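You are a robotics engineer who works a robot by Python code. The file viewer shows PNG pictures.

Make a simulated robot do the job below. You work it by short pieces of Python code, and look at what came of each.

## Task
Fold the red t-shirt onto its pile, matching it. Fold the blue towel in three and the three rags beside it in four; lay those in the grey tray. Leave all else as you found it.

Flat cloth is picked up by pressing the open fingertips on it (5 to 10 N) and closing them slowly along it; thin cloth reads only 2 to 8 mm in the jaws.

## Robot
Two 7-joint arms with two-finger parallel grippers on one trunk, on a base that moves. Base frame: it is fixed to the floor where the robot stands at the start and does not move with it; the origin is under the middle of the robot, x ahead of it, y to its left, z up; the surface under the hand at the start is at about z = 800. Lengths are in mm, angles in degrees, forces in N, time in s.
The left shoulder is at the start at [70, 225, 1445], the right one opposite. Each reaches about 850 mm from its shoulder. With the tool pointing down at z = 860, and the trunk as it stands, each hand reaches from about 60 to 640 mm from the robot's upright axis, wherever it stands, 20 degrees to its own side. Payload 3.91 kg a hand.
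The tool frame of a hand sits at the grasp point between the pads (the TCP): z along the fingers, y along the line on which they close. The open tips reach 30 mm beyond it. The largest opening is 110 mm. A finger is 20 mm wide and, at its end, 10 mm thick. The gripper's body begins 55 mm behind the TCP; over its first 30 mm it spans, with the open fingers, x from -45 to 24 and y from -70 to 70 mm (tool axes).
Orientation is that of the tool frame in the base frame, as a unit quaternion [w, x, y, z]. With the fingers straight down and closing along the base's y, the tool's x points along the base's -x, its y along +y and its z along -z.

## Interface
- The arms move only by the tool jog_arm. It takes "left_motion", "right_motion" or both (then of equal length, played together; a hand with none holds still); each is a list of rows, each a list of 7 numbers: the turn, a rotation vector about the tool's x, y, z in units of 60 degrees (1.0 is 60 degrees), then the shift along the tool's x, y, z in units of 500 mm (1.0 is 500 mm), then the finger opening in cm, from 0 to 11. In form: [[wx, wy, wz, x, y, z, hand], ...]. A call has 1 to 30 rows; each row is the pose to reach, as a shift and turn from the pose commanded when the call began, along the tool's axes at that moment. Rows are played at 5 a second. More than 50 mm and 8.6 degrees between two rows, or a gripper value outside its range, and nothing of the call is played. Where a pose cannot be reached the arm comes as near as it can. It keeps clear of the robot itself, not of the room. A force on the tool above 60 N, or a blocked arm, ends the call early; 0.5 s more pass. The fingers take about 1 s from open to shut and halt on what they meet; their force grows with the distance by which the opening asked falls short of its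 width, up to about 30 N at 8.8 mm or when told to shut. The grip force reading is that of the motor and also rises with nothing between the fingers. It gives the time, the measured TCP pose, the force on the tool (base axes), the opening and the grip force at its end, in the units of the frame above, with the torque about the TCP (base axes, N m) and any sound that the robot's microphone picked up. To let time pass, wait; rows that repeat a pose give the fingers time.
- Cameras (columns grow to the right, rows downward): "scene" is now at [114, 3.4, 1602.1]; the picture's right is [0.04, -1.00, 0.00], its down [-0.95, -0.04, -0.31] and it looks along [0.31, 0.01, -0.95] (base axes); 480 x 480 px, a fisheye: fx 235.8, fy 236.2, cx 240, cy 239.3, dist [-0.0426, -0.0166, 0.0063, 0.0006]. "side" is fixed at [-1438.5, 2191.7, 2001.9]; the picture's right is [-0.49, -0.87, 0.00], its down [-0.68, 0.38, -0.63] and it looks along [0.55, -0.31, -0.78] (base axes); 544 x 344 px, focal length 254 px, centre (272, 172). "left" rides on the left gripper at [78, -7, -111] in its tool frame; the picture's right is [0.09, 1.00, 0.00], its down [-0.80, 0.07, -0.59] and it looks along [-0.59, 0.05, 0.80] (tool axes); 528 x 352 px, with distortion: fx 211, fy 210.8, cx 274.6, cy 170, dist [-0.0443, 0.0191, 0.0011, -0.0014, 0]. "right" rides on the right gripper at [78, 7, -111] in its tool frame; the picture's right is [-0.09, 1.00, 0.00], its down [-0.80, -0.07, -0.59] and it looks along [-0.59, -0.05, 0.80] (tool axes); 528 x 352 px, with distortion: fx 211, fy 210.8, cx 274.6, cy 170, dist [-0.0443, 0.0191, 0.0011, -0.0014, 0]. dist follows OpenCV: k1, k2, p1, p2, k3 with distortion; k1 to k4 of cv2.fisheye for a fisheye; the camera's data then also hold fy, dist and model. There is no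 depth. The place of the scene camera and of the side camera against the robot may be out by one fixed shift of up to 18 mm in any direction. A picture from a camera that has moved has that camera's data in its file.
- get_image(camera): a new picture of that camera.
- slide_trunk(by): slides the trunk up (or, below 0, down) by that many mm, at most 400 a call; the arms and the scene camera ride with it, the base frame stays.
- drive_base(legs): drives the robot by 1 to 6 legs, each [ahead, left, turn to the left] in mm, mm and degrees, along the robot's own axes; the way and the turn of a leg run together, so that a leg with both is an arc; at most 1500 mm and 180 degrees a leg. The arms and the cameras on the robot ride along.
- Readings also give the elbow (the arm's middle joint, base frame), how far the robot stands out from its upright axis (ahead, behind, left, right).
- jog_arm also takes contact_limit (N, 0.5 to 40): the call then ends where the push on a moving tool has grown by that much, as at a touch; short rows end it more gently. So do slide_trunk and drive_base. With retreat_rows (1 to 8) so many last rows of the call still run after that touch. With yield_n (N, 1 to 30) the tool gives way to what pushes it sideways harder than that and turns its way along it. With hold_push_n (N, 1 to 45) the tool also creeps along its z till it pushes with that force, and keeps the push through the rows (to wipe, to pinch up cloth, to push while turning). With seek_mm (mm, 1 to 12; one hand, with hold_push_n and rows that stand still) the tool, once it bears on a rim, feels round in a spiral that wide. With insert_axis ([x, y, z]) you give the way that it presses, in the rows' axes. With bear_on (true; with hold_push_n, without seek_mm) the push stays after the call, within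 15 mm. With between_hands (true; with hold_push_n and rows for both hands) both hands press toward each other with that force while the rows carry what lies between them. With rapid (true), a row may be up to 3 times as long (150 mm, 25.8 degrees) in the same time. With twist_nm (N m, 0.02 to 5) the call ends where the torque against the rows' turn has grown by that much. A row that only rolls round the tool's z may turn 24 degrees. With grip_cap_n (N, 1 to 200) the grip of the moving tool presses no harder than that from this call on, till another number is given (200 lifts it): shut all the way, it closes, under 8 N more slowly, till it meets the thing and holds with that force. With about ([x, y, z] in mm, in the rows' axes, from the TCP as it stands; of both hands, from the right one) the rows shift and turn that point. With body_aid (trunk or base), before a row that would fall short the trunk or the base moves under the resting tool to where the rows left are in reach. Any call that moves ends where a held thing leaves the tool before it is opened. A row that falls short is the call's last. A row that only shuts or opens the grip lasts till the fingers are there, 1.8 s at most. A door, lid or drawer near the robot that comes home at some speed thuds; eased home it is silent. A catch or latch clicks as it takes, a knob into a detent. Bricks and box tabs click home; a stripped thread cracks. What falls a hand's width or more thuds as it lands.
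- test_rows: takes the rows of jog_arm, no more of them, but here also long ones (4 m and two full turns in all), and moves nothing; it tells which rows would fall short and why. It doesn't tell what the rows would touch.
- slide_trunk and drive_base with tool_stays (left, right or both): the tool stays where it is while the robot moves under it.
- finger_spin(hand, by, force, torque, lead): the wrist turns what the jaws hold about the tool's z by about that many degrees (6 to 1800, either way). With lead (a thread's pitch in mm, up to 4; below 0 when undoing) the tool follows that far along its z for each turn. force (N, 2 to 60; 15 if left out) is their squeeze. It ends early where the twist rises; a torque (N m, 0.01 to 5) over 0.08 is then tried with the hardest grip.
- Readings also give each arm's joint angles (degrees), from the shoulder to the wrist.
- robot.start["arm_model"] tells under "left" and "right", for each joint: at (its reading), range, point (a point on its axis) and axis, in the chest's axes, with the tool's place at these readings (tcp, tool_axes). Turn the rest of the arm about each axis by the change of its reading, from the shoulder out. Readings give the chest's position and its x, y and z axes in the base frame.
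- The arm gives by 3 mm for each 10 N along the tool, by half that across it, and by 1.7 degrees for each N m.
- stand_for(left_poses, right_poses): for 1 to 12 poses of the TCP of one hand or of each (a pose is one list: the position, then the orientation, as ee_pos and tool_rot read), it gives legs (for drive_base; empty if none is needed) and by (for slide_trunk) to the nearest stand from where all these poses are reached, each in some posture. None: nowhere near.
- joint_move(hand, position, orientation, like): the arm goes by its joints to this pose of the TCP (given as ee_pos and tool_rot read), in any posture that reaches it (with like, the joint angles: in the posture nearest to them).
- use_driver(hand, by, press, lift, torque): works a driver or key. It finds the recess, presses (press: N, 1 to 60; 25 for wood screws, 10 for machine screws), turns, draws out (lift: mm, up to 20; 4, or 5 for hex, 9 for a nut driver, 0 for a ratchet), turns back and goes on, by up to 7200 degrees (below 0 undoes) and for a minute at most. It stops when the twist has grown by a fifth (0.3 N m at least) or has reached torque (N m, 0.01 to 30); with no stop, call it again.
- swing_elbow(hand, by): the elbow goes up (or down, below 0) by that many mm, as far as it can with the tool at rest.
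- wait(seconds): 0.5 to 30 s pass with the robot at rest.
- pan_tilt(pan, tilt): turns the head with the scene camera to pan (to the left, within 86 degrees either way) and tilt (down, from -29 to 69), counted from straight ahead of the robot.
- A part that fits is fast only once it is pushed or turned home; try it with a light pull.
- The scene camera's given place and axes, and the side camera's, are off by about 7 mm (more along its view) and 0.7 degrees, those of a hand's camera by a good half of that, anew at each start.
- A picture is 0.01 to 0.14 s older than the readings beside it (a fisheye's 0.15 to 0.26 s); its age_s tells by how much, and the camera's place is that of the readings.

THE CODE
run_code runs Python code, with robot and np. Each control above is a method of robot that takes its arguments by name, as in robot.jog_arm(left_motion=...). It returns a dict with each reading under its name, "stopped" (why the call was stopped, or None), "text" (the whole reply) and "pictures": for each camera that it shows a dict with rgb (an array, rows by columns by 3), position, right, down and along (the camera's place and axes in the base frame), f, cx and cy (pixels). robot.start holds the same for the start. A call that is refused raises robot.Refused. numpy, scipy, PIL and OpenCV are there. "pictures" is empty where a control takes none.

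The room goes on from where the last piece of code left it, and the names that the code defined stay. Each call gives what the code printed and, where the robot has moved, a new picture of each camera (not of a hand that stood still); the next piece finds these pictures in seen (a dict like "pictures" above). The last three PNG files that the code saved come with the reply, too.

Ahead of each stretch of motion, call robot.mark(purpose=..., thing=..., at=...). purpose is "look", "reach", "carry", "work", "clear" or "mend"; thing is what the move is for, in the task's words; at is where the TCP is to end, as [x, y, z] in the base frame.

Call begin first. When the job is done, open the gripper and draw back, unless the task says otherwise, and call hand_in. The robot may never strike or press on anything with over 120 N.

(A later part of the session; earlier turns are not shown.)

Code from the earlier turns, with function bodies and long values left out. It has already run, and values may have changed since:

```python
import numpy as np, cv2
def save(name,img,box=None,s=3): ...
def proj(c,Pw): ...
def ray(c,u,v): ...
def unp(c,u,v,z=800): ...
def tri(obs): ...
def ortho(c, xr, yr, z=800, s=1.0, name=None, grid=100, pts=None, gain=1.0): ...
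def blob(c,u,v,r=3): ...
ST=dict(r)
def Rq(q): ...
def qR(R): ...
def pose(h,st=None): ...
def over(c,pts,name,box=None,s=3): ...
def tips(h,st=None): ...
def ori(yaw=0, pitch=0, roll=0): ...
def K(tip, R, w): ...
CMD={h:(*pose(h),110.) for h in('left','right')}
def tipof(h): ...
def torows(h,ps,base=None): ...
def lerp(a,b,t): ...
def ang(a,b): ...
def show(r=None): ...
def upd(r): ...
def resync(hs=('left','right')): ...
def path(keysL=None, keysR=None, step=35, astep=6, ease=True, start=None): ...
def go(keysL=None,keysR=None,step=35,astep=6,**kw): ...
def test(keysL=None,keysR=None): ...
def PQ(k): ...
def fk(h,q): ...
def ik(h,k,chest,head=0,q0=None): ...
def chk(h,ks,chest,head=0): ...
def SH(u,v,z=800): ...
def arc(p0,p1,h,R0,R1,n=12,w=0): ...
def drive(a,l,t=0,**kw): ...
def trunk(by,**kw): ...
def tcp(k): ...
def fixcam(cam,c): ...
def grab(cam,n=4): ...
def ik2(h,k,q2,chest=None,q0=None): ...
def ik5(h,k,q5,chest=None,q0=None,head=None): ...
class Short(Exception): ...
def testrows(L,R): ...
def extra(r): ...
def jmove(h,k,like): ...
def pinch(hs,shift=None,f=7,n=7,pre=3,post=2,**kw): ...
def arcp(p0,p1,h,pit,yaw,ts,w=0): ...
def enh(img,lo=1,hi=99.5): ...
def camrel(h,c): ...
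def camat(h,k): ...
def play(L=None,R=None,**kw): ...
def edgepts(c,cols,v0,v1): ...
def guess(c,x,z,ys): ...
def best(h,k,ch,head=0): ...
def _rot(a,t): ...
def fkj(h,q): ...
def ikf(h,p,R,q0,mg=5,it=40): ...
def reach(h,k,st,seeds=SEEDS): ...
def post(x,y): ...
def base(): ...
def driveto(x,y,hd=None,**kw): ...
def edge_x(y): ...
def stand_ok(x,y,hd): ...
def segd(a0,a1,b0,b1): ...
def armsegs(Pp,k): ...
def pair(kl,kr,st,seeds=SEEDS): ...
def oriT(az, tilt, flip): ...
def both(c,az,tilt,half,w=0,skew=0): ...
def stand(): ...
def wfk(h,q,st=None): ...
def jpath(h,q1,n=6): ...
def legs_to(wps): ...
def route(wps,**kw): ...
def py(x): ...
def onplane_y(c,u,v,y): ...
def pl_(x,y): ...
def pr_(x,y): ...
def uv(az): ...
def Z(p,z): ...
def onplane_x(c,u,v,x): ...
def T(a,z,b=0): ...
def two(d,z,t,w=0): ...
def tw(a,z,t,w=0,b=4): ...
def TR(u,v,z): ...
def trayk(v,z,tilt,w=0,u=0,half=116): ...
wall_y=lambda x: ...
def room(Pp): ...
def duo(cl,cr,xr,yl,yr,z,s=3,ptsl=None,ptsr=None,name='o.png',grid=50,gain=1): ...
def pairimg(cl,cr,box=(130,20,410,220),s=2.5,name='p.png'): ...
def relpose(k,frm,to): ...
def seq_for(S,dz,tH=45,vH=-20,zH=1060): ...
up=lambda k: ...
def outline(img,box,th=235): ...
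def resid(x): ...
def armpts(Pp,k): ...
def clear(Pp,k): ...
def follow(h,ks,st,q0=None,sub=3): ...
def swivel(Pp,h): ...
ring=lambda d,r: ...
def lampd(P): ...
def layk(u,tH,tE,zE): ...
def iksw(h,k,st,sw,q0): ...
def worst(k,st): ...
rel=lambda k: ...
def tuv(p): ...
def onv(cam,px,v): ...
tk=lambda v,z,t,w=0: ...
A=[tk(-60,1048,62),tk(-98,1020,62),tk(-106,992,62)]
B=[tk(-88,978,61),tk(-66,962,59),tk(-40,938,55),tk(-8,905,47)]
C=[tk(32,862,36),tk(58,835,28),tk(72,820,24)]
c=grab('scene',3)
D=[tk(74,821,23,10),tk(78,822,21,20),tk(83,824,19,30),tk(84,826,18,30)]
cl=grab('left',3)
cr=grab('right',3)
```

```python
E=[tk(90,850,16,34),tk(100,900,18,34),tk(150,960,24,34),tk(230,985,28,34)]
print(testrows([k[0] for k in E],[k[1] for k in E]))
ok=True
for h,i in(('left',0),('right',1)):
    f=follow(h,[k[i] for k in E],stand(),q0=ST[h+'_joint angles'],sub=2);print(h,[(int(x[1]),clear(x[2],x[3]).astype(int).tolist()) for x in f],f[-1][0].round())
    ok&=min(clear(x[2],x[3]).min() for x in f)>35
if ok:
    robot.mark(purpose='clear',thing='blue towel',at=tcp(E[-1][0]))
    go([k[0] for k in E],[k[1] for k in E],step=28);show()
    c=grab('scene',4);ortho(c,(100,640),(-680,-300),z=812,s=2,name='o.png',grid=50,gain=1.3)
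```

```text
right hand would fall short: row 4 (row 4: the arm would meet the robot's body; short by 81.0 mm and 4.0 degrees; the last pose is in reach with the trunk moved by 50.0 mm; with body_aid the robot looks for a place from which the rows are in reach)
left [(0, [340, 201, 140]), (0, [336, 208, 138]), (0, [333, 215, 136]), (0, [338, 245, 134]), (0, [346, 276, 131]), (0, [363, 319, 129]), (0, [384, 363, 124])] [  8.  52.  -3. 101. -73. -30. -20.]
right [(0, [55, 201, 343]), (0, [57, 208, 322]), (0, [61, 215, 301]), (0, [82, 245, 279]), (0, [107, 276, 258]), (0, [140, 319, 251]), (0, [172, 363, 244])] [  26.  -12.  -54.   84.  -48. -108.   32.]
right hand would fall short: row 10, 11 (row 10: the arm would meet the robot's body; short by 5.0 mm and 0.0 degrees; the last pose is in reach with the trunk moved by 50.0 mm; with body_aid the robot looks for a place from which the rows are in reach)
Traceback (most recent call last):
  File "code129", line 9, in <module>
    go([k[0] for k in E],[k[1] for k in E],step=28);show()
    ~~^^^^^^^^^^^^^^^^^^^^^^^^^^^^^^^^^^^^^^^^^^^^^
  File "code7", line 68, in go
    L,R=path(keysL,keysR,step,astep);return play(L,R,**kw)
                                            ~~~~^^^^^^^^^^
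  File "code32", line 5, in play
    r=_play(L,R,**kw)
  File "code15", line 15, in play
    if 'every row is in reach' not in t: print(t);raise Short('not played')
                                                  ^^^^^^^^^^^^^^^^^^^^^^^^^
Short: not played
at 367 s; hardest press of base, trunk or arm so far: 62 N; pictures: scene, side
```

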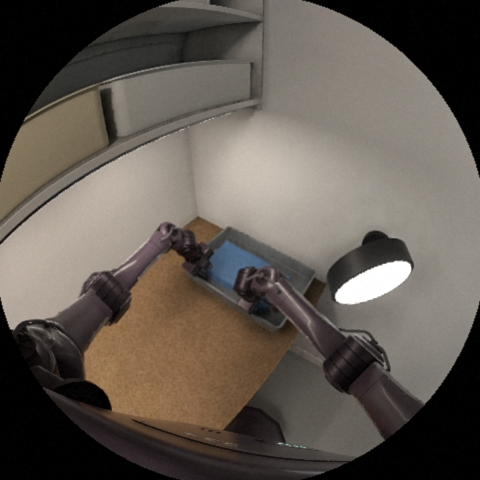

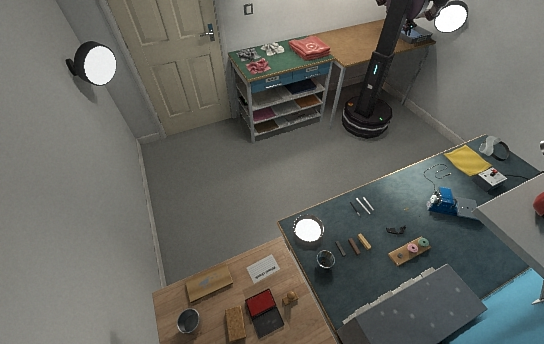

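```python
E=E[:3]
robot.mark(purpose='clear',thing='blue towel',at=tcp(E[-1][0]))
go([k[0] for k in E],[k[1] for k in E],step=28);show()
c=grab('scene',4);ortho(c,(100,640),(-680,-300),z=812,s=2,name='o.png',grid=50,gain=1.3)
```

```text
left tip [ 513.5 -351.7  961. ] z [-0.03 -0.4  -0.92] w 34.3 gf 0.1 F [-1.6, -1.7, -1.6] el [497.0, 53.0, 1164.0] q [29, 39, -15, 80, -75, -41, -26]
right tip [ 282.  -332.3  960.3] z [-0.04 -0.41 -0.91] w 33.8 gf 0.1 F [0.7, 0.4, -0.4] el [-33.0, -147.0, 1126.0] q [33, -10, -46, 73, -54, -96, 31]
t 369.4 base [46.9, 129.1, -73.5] chest [52.0, 125.0, 1362.6]
at 369 s; hardest press of base, trunk or arm so far: 62 N; pictures: scene, right, left, side, o.png
```

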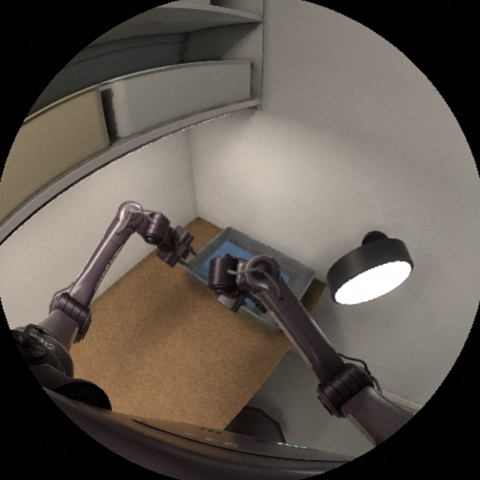

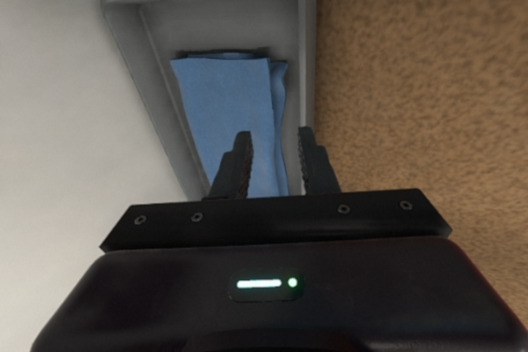

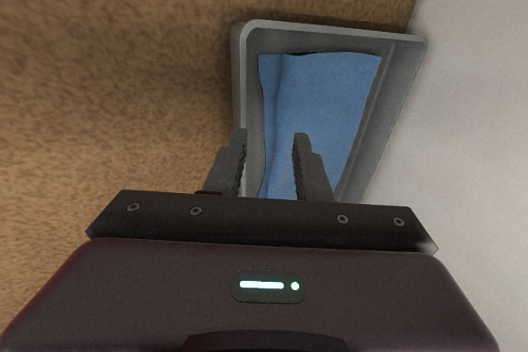

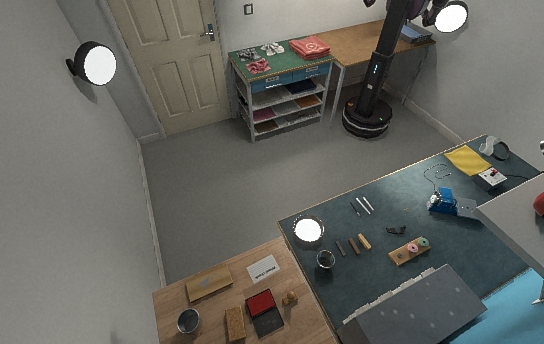

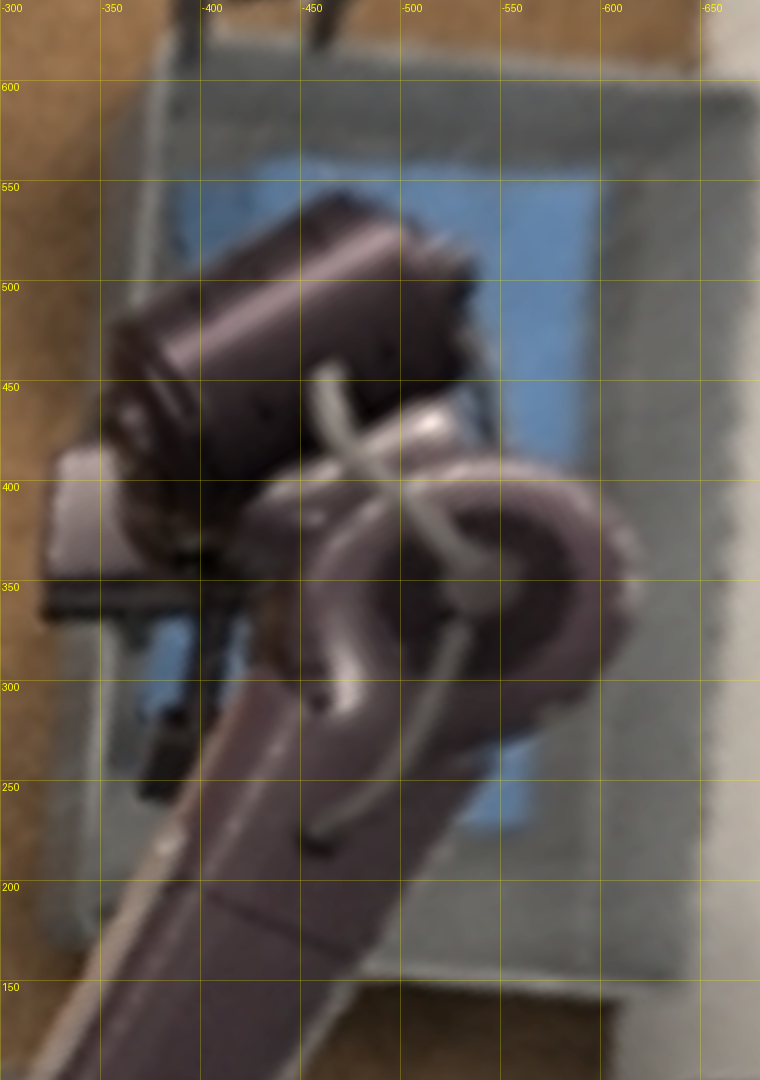

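```python
cl=grab('left',6);cr=grab('right',6)
duo(cl,cr,(150,620),(-660,-320),(-660,-320),812,s=2,gain=1.4)
```

```text
at 369 s; hardest press of base, trunk or arm so far: 62 N; pictures: o.png
```

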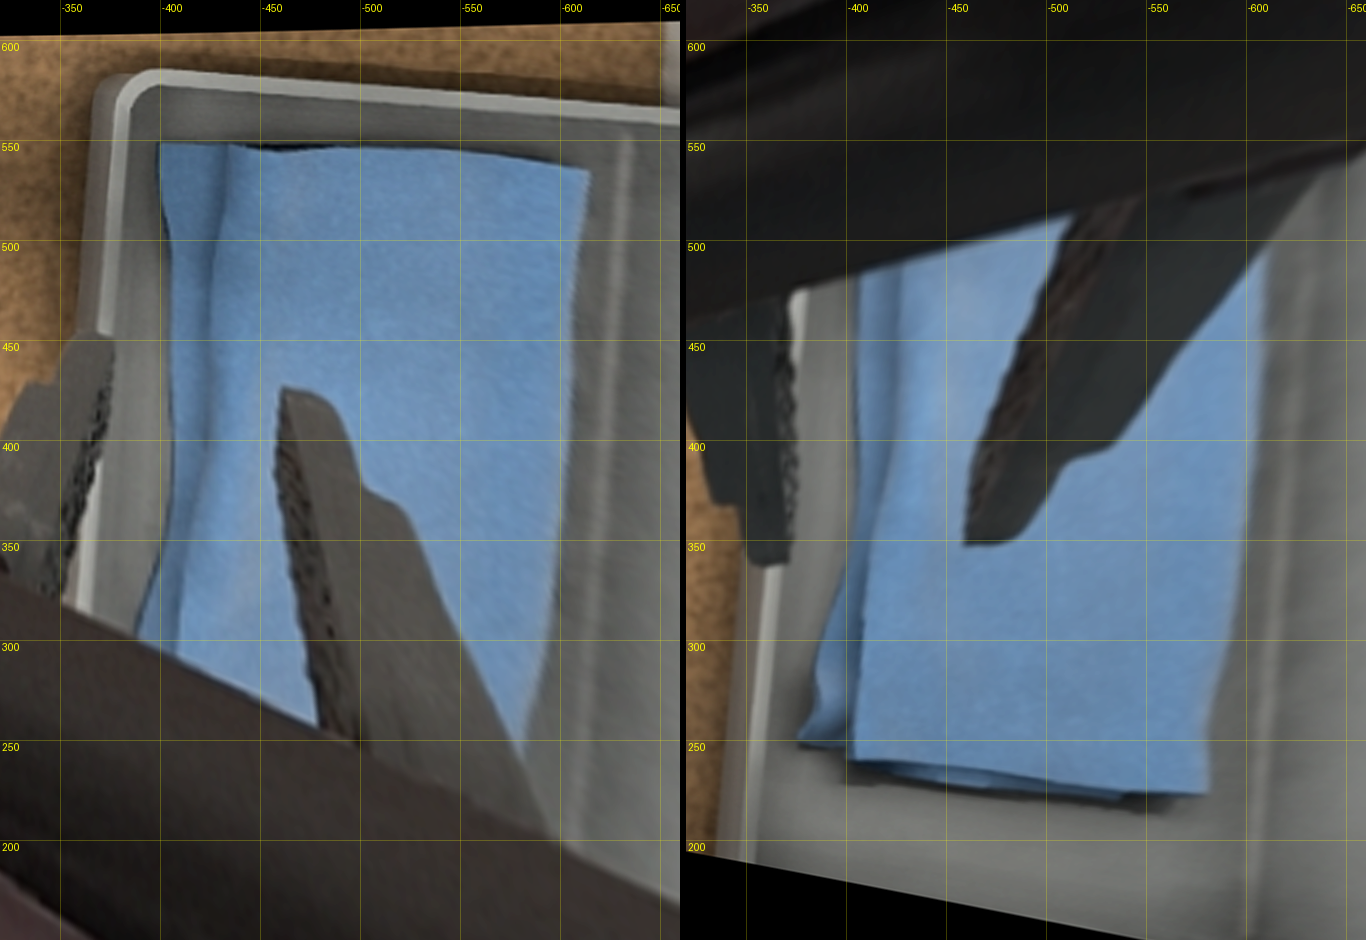

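```python
robot.mark(purpose='reach',thing='pink rag',at=[470,1130,900])
route([(-60,190,-40),(-170,380,-8),(-170,900,-5),(-70,1200,-5)]);show()
c=grab('scene',6);ortho(c,(380,950),(800,1450),z=812,s=1.8,name='o.png',grid=50,gain=1.3)
cl=grab('left',4);cr=grab('right',4);save('r.png',cr['rgb'],None,2)
```

```text
left tip [ 580.2 1450.1  960.6] z [ 0.36 -0.19 -0.91] w 34.3 gf 0.0 F [-0.9, -1.3, -1.4] el [200.0, 1593.0, 1164.0] q [28, 39, -14, 81, -75, -41, -26]
right tip [ 471.7 1243.9  960.2] z [ 0.36 -0.19 -0.91] w 33.8 gf 0.0 F [-0.4, 1.0, -0.4] el [178.0, 1026.0, 1126.0] q [33, -10, -46, 73, -54, -96, 31]
t 378.7 base [-40.0, 1205.6, -6.5] chest [-39.0, 1211.2, 1362.6]
at 379 s; hardest press of base, trunk or arm so far: 62 N; pictures: scene, right, left, side, o.png, r.png
```

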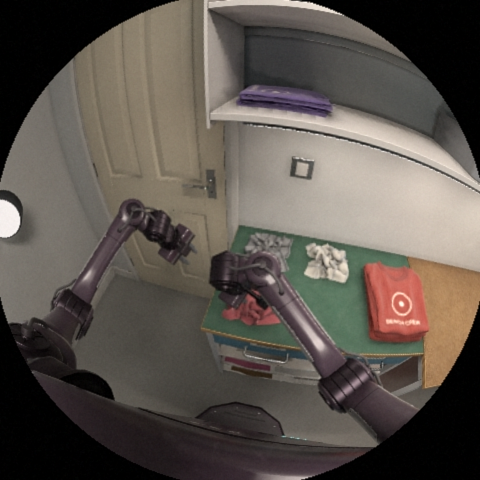

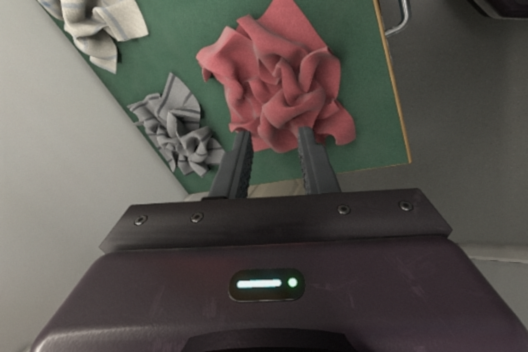

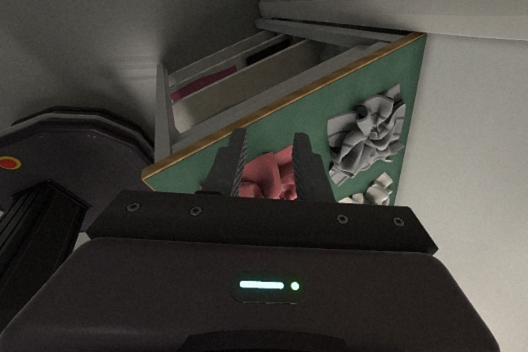

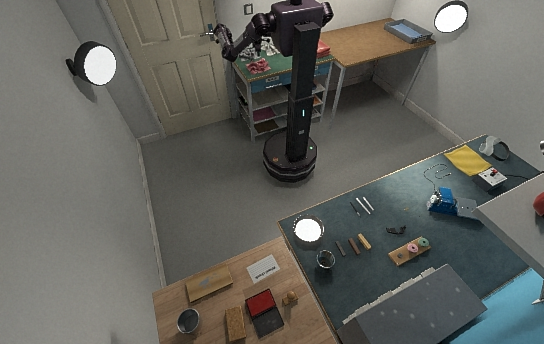

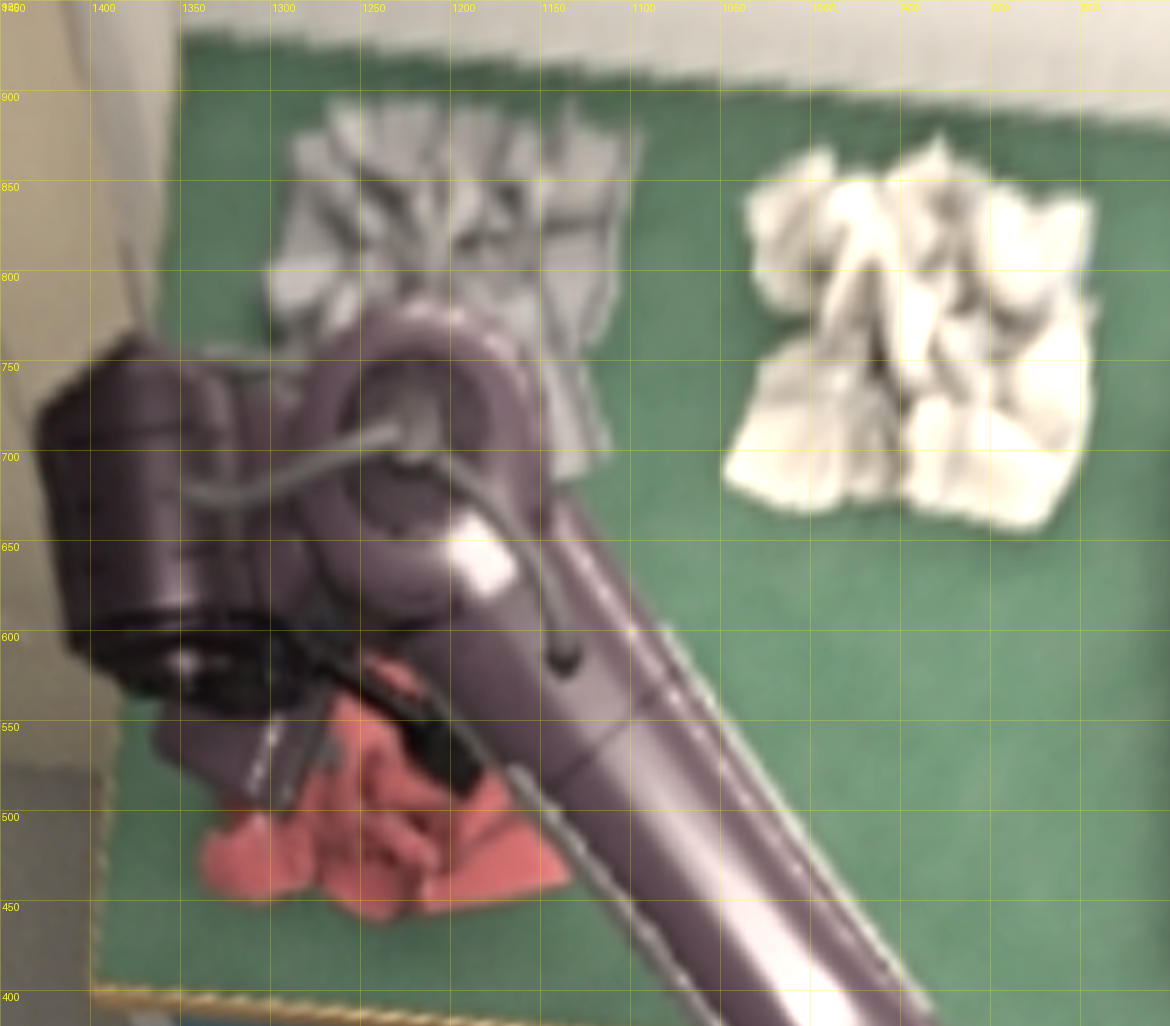

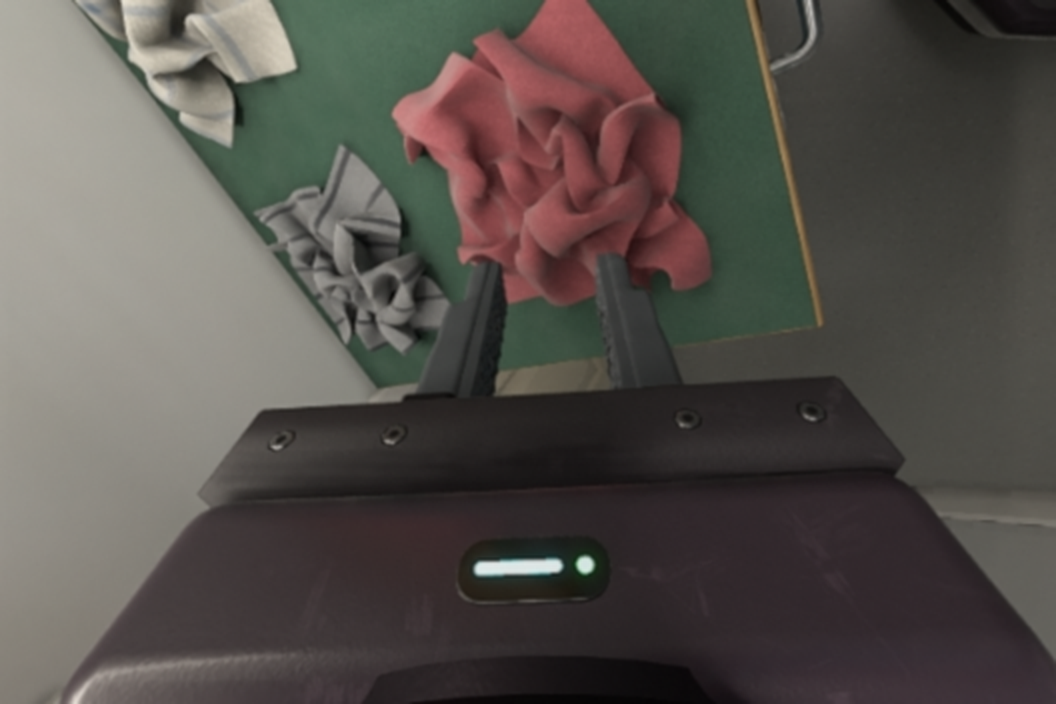

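```python
cr=grab('right',10);cl=grab('left',10)
save('r.png',enh(cr['rgb']),(180,0,380,170),6)
ortho(cr,(420,690),(1100,1380),z=806,s=3.6,name='o.png',grid=50,gain=1.3)
save('l.png',enh(cl['rgb']),(225,70,425,215),6)
```

```text
at 379 s; hardest press of base, trunk or arm so far: 62 N; pictures: r.png, o.png, l.png
```

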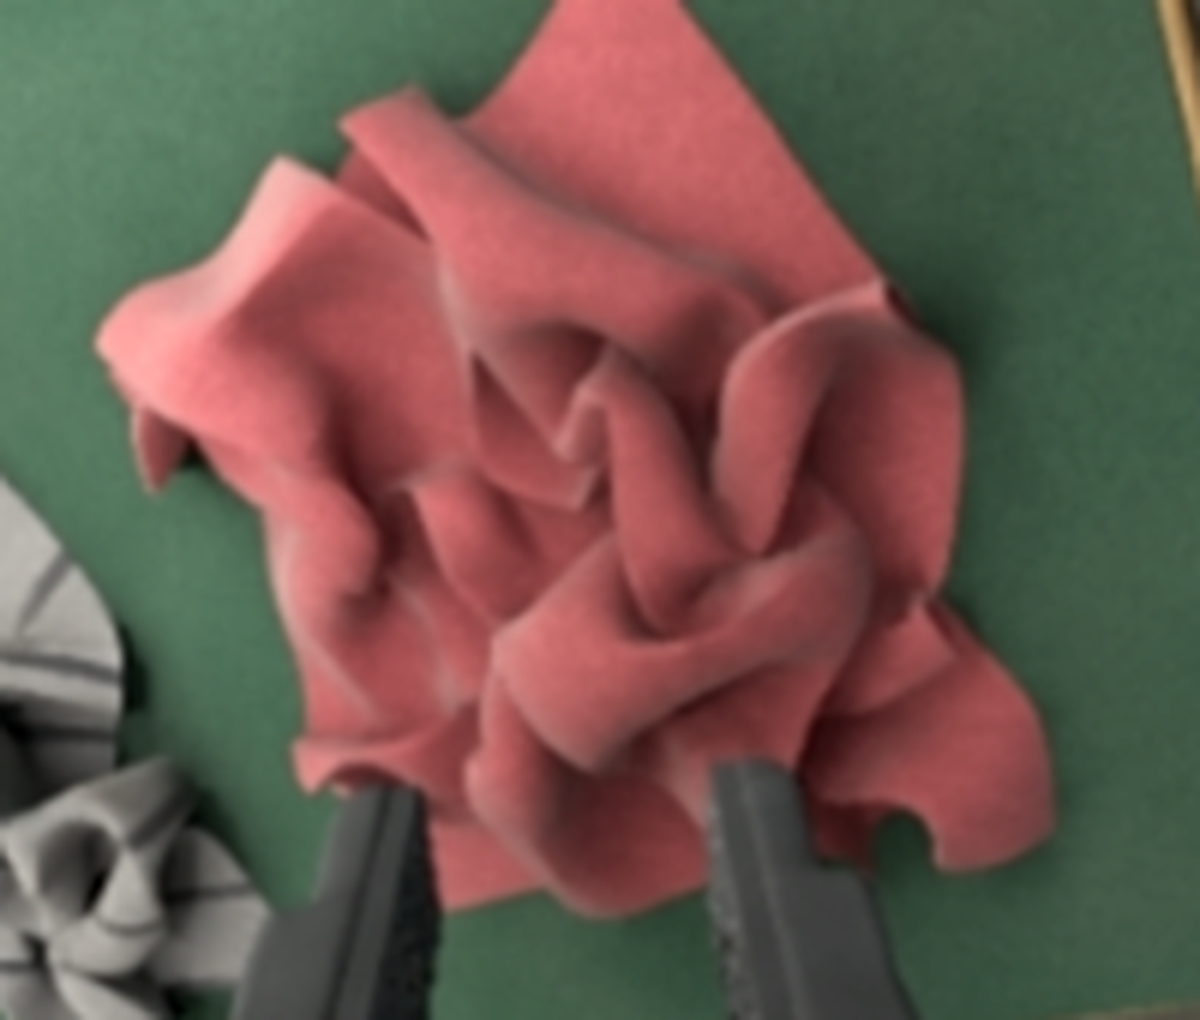

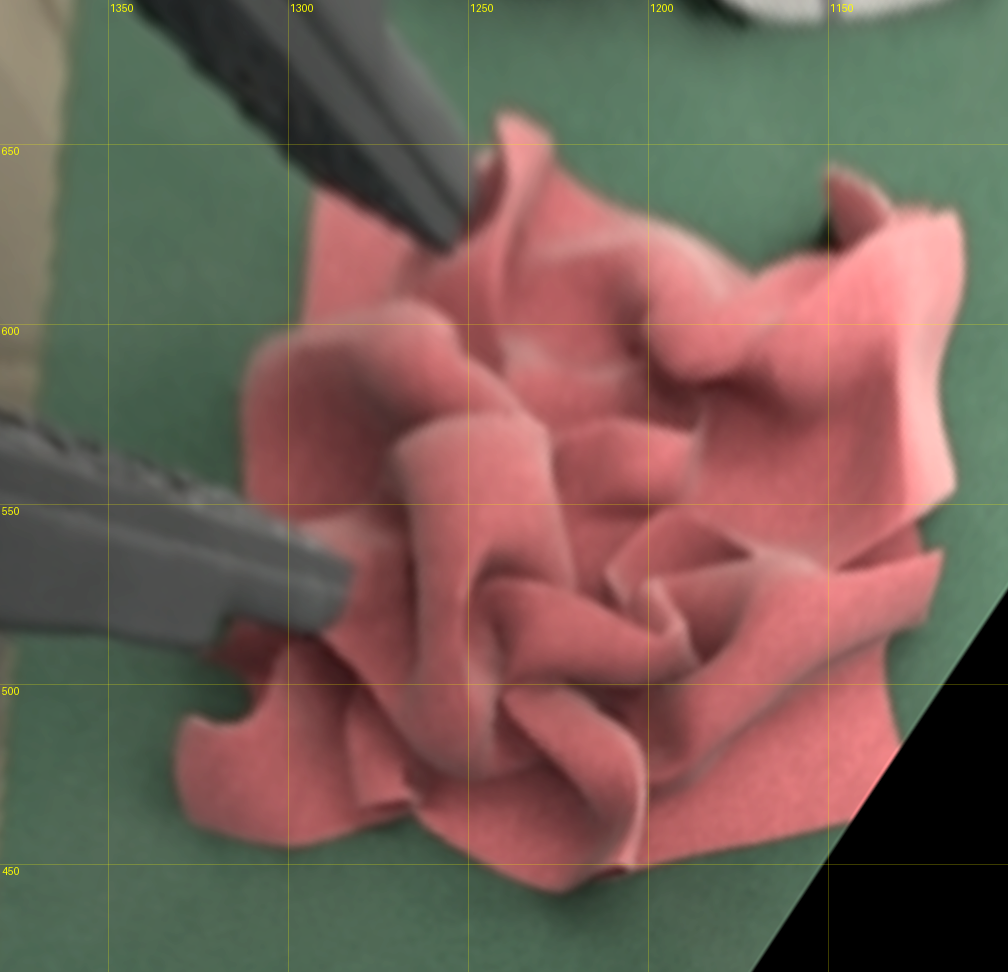

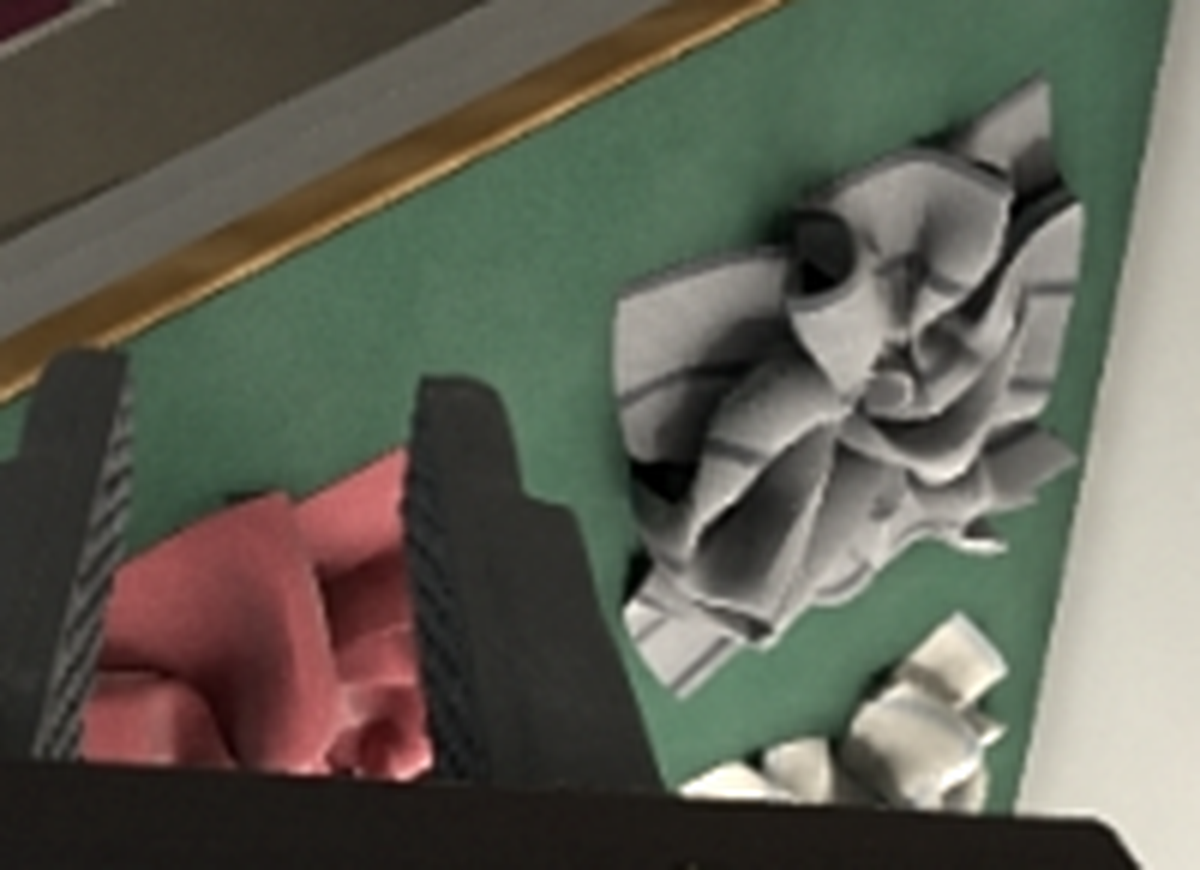

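```python
kl=K((478,1312,880),oriT(-8,3,-1),40);kr=K((480,1146,850),oriT(12,2,1),34)
for h,k in(('left',kl),('right',kr)):
    f=follow(h,[CMD[h],k],stand(),q0=ST[h+'_joint angles'],sub=4);print(h,f[-1][0].round(),round(f[-1][1],1),f[-1][2][3].round())
robot.mark(purpose='reach',thing='pink rag',at=tcp(kr))
ml=lerp(CMD['left'],kl,.6);mr=lerp(CMD['right'],kr,.6);ml=(ml[0]+[0,0,12],*ml[1:]);mr=(mr[0]+[0,0,12],*mr[1:])
go([ml,kl],[mr,kr],step=30);show()
cl=grab('left',8);cr=grab('right',8)
duo(cl,cr,(420,560),(1240,1380),(1090,1230),803,s=4.5,ptsl=tips('left'),ptsr=tips('right'),gain=1.3,grid=25)
pairimg(cl,cr,box=(160,20,390,200),s=3)
```

```text
left [ 53.  31. -69.  76. -79. -31.  34.] 0.2 [ 286. 1539. 1210.]
right [ 41.  -2. -38.  48. -70. -66.  -8.] 0.3 [ 212.  977. 1149.]
left tip [ 478.3 1311.6  879.9] z [ 0.05 -0.01 -1.  ] w 40.2 gf 0.0 F [-0.5, 1.2, -2.4] el [267.0, 1531.0, 1184.0] q [46, 29, -56, 75, -84, -40, 30]
right tip [ 479.9 1146.2  849.2] z [ 0.03  0.   -1.  ] w 33.8 gf 0.0 F [-0.1, 1.2, -0.4] el [206.0, 977.0, 1144.0] q [40, -2, -36, 49, -70, -68, -9]
t 381.7 base [-40.0, 1205.6, -6.5] chest [-38.5, 1209.1, 1362.4]
at 382 s; hardest press of base, trunk or arm so far: 62 N; pictures: scene, right, left, side, o.png, p.png
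```

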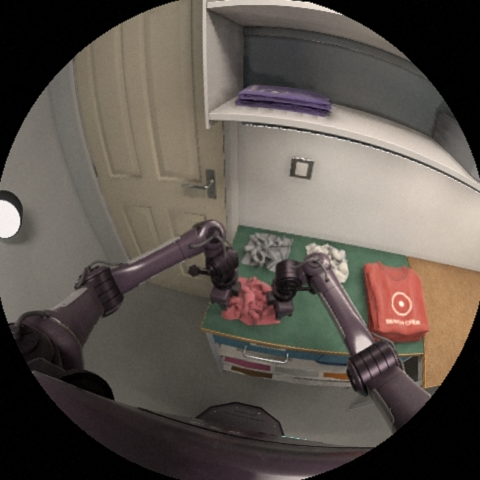

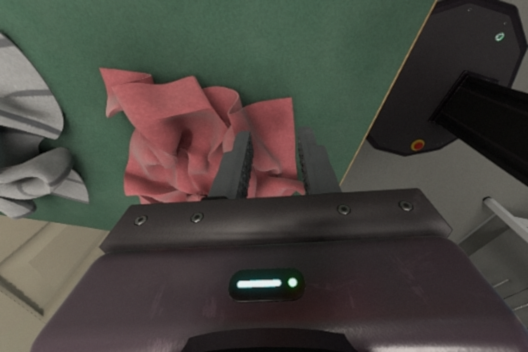

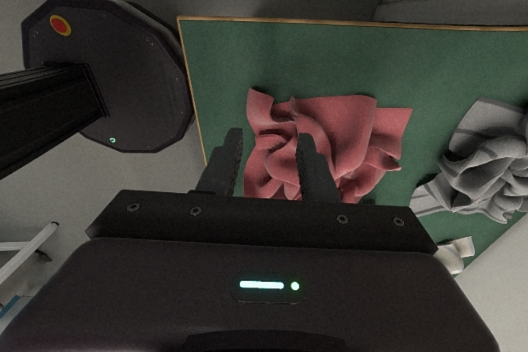

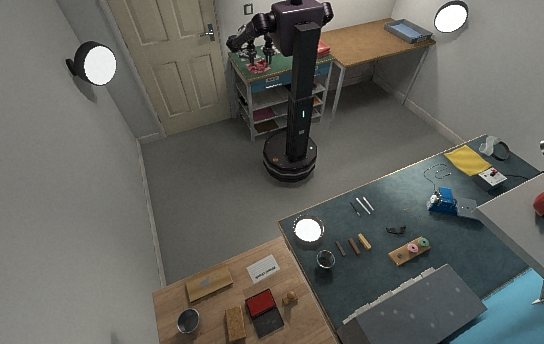

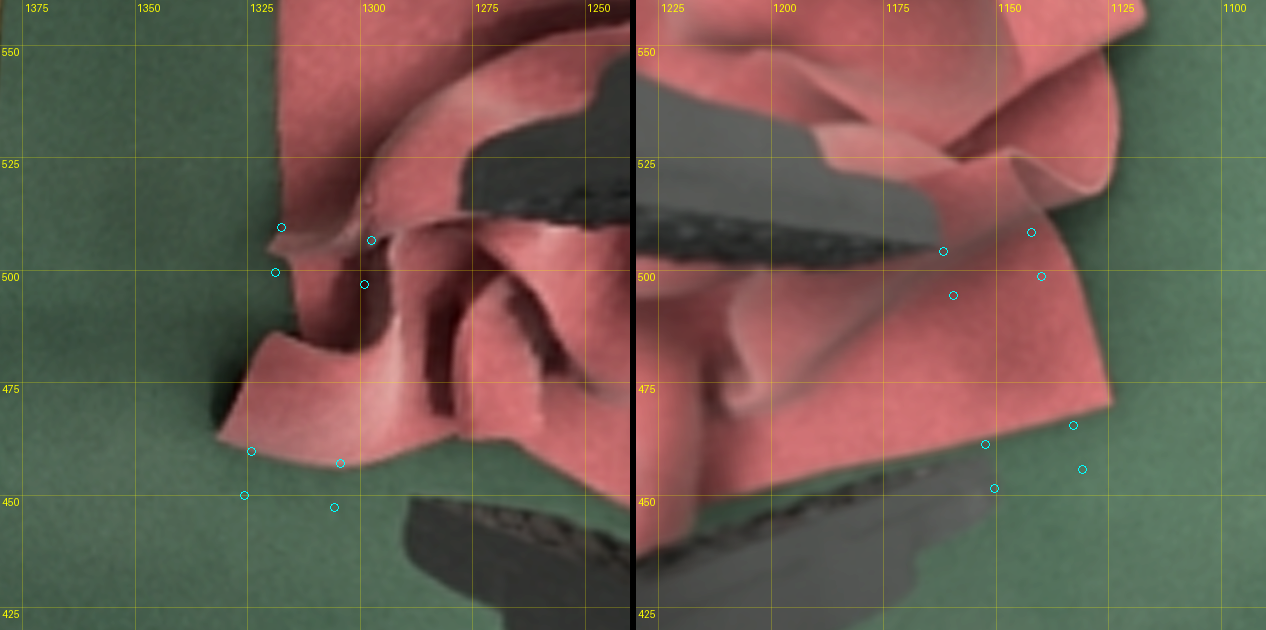

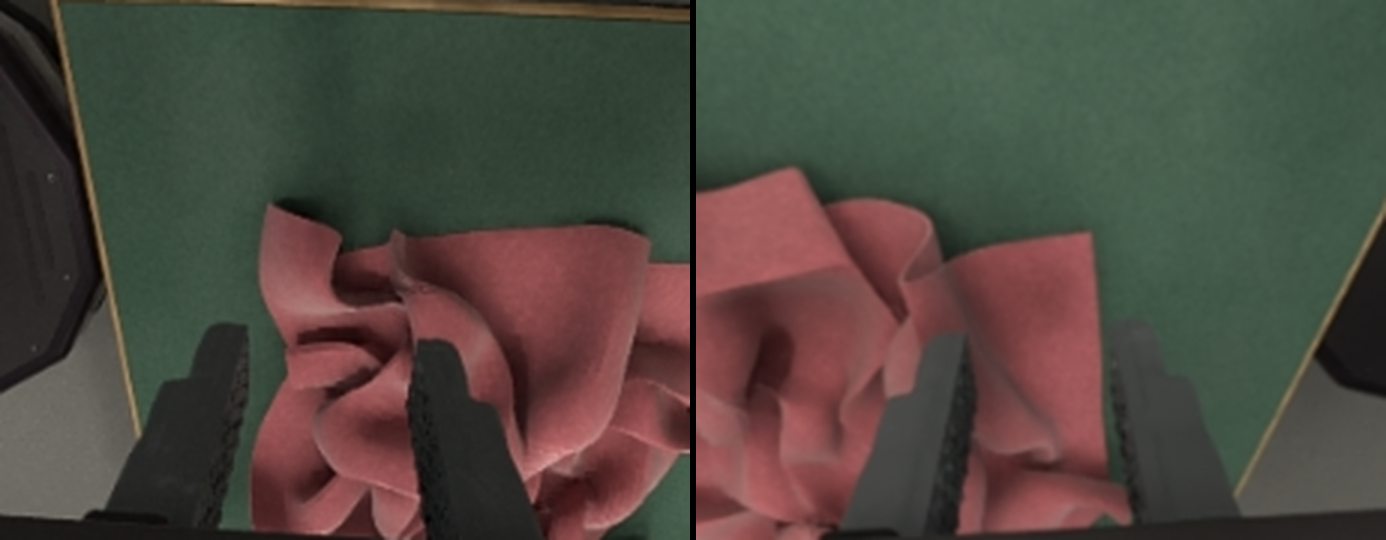

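```python
robot.mark(purpose='reach',thing='pink rag',at=[483,1143,831])
RL=oriT(-10,2,-1);RR=oriT(14,2,1);fl,_=uv(-10);fr,_=uv(14)
L1=[K((476.5,1314,845),RL,25),K((476.5,1314,822),RL,25),K((476.5,1314,806),RL,25)]
R1=[K((473,1141,828),RR,26),K((473,1141,812),RR,26),K((483.5,1143.4,806),RR,26)]
go(L1,R1,step=18);show()
cl=grab('left',6);cr=grab('right',6);pairimg(cl,cr,box=(200,60,350,180),s=4.5)
```

```text
left tip [ 476.6 1315.1  806.1] z [ 0.04 -0.   -1.  ] w 25.1 gf 0.1 F [-1.3, 0.0, -0.5] el [264.0, 1519.0, 1174.0] q [45, 27, -64, 64, -69, -36, 18]
right tip [ 483.4 1143.8  805.3] z [ 0.04  0.01 -1.  ] w 26.7 gf 0.0 F [0.0, 0.8, -0.1] el [209.0, 977.0, 1148.0] q [41, -2, -43, 42, -58, -60, -19]
t 384.3 base [-40.0, 1205.6, -6.5] chest [-38.6, 1209.0, 1363.2]
at 384 s; hardest press of base, trunk or arm so far: 62 N; pictures: scene, right, left, side, p.png
```

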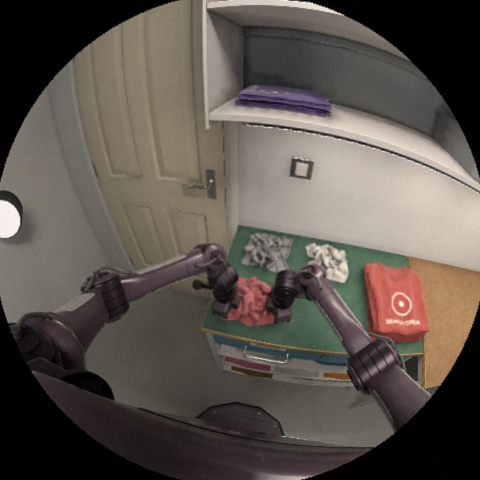

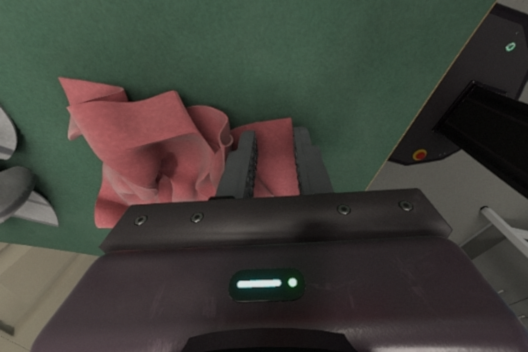

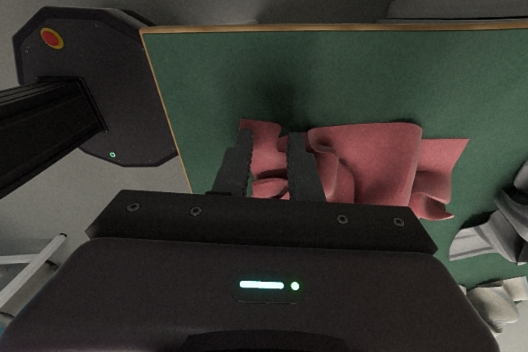

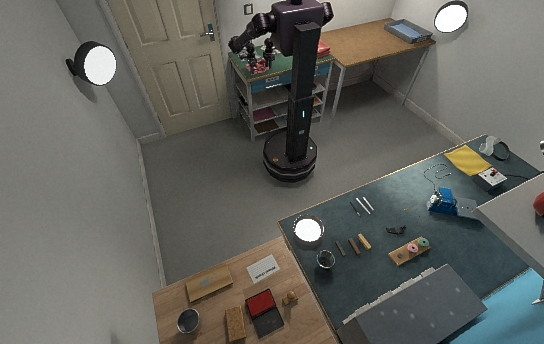

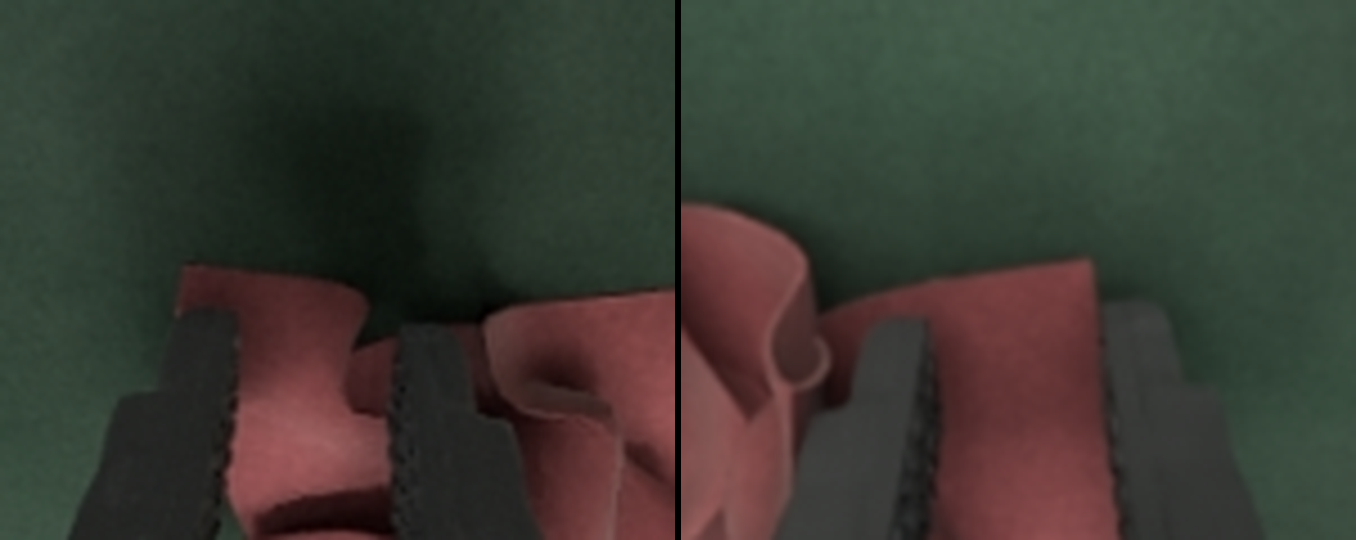

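```python
CMD['right']=K(tipof('right')+[0,0,-1],oriT(14,3.2,1),26.7)
r=pinch(['left','right'],{'left':fl*11,'right':fr*13},f=9,n=7,pre=3,grip_cap_n=25) if False else None
CMD['right']=(*pose('right'),26.7)
kr=K(tipof('right')+[0,0,-1],oriT(14,3.2,1),26.7);kl=(CMD['left'][0]+[0,0,-1],CMD['left'][1],25)
def pinch2(ks,shifts,f=9,n=7,pre=3,post=2,**kw):
    out={}
    for h,k in ks.items():
        p,R,w=k;s=np.asarray(shifts[h],float)
        out[h]=[(p,R,w)]*pre+[(p+s*t,R,w*(1-t)) for t in np.linspace(0,1,n+1)[1:]]+[(p+s,R,0)]*post
    return play(out.get('left'),out.get('right'),hold_push_n=f,grip_cap_n=25,**kw)
pinch2({'left':kl,'right':kr},{'left':fl*11,'right':fr*13});show()
cl=grab('left',6);cr=grab('right',6);pairimg(cl,cr,box=(200,60,350,180),s=4.5)
```

```text
left tip [ 486.6 1311.7  802.6] z [ 0.03 -0.01 -1.  ] w 0.0 gf 2.0 F [-6.2, 1.5, 10.6] el [271.0, 1506.0, 1176.0] q [46, 24, -65, 59, -68, -35, 15]
right tip [ 496.3 1147.5  802. ] z [ 0.05  0.01 -1.  ] w 0.0 gf 23.4 F [-2.2, -0.9, 7.4] el [219.0, 988.0, 1158.0] q [44, -4, -45, 36, -53, -57, -23]
t 387.1 base [-40.0, 1205.6, -6.5] chest [-41.9, 1208.7, 1363.3]
at 387 s; hardest press of base, trunk or arm so far: 62 N; pictures: scene, right, left, side, p.png
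```

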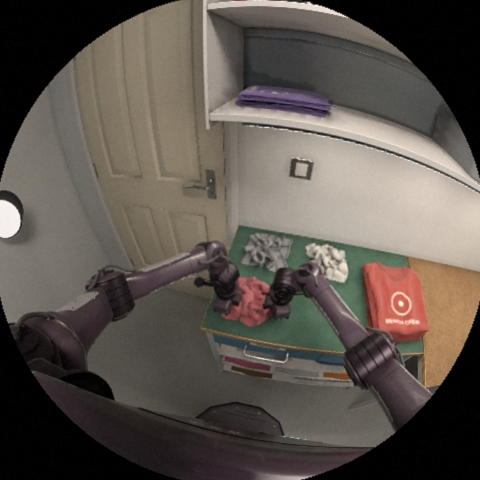

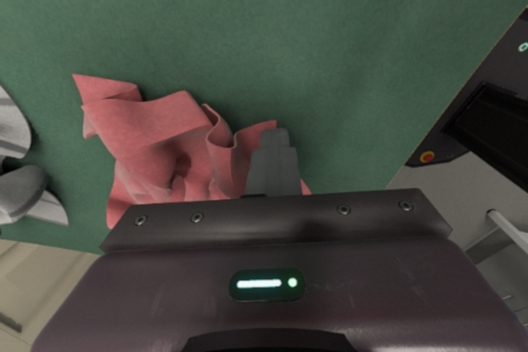

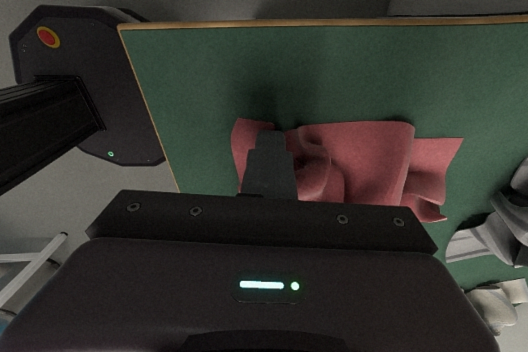

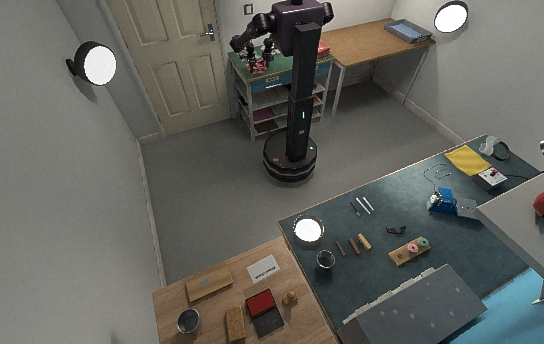

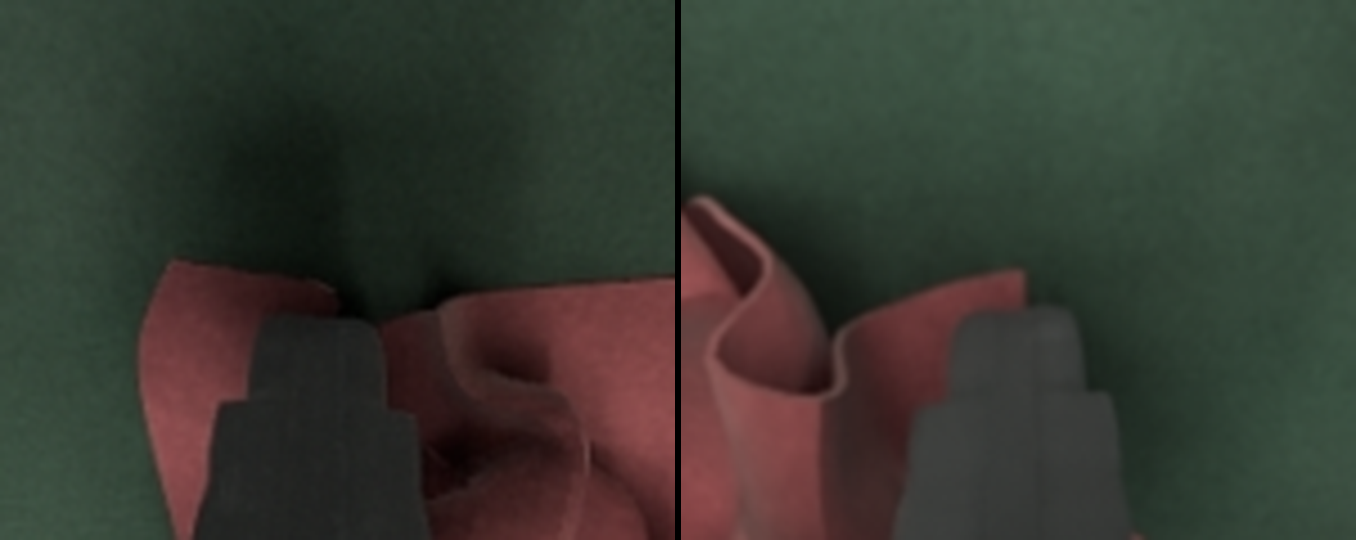

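```python
robot.mark(purpose='mend',thing='pink rag',at=[496,1147,850])
L1=[K(tipof('left')+[0,0,z],oriT(-10,0,-1),0) for z in (6,16,22)]
R1=[K(tipof('right')+[0,0,z],oriT(14,0,1),w) for z,w in ((6,0),(16,14),(22,32))]
play(L1,R1,grip_cap_n=25);show()
cl=grab('left',6);cr=grab('right',6);pairimg(cl,cr,box=(190,50,360,190),s=4)
duo(cl,cr,(420,560),(1240,1380),(1090,1230),802,s=4.5,ptsl=tips('left'),ptsr=tips('right'),gain=1.3,grid=25)
```

```text
left tip [ 487.3 1312.   821.4] z [ 0.01  0.01 -1.  ] w 0.0 gf 2.0 F [-0.1, 0.8, -0.4] el [275.0, 1506.0, 1181.0] q [48, 24, -64, 61, -73, -36, 19]
right tip [ 495.9 1147.5  819.8] z [ 0.  0. -1.] w 32.1 gf 0.0 F [0.1, -0.1, -1.1] el [225.0, 992.0, 1166.0] q [46, -5, -41, 35, -59, -61, -21]
t 388.9 base [-40.0, 1205.6, -6.5] chest [-38.2, 1209.1, 1363.2]
at 389 s; hardest press of base, trunk or arm so far: 62 N; pictures: scene, right, left, side, p.png, o.png
```

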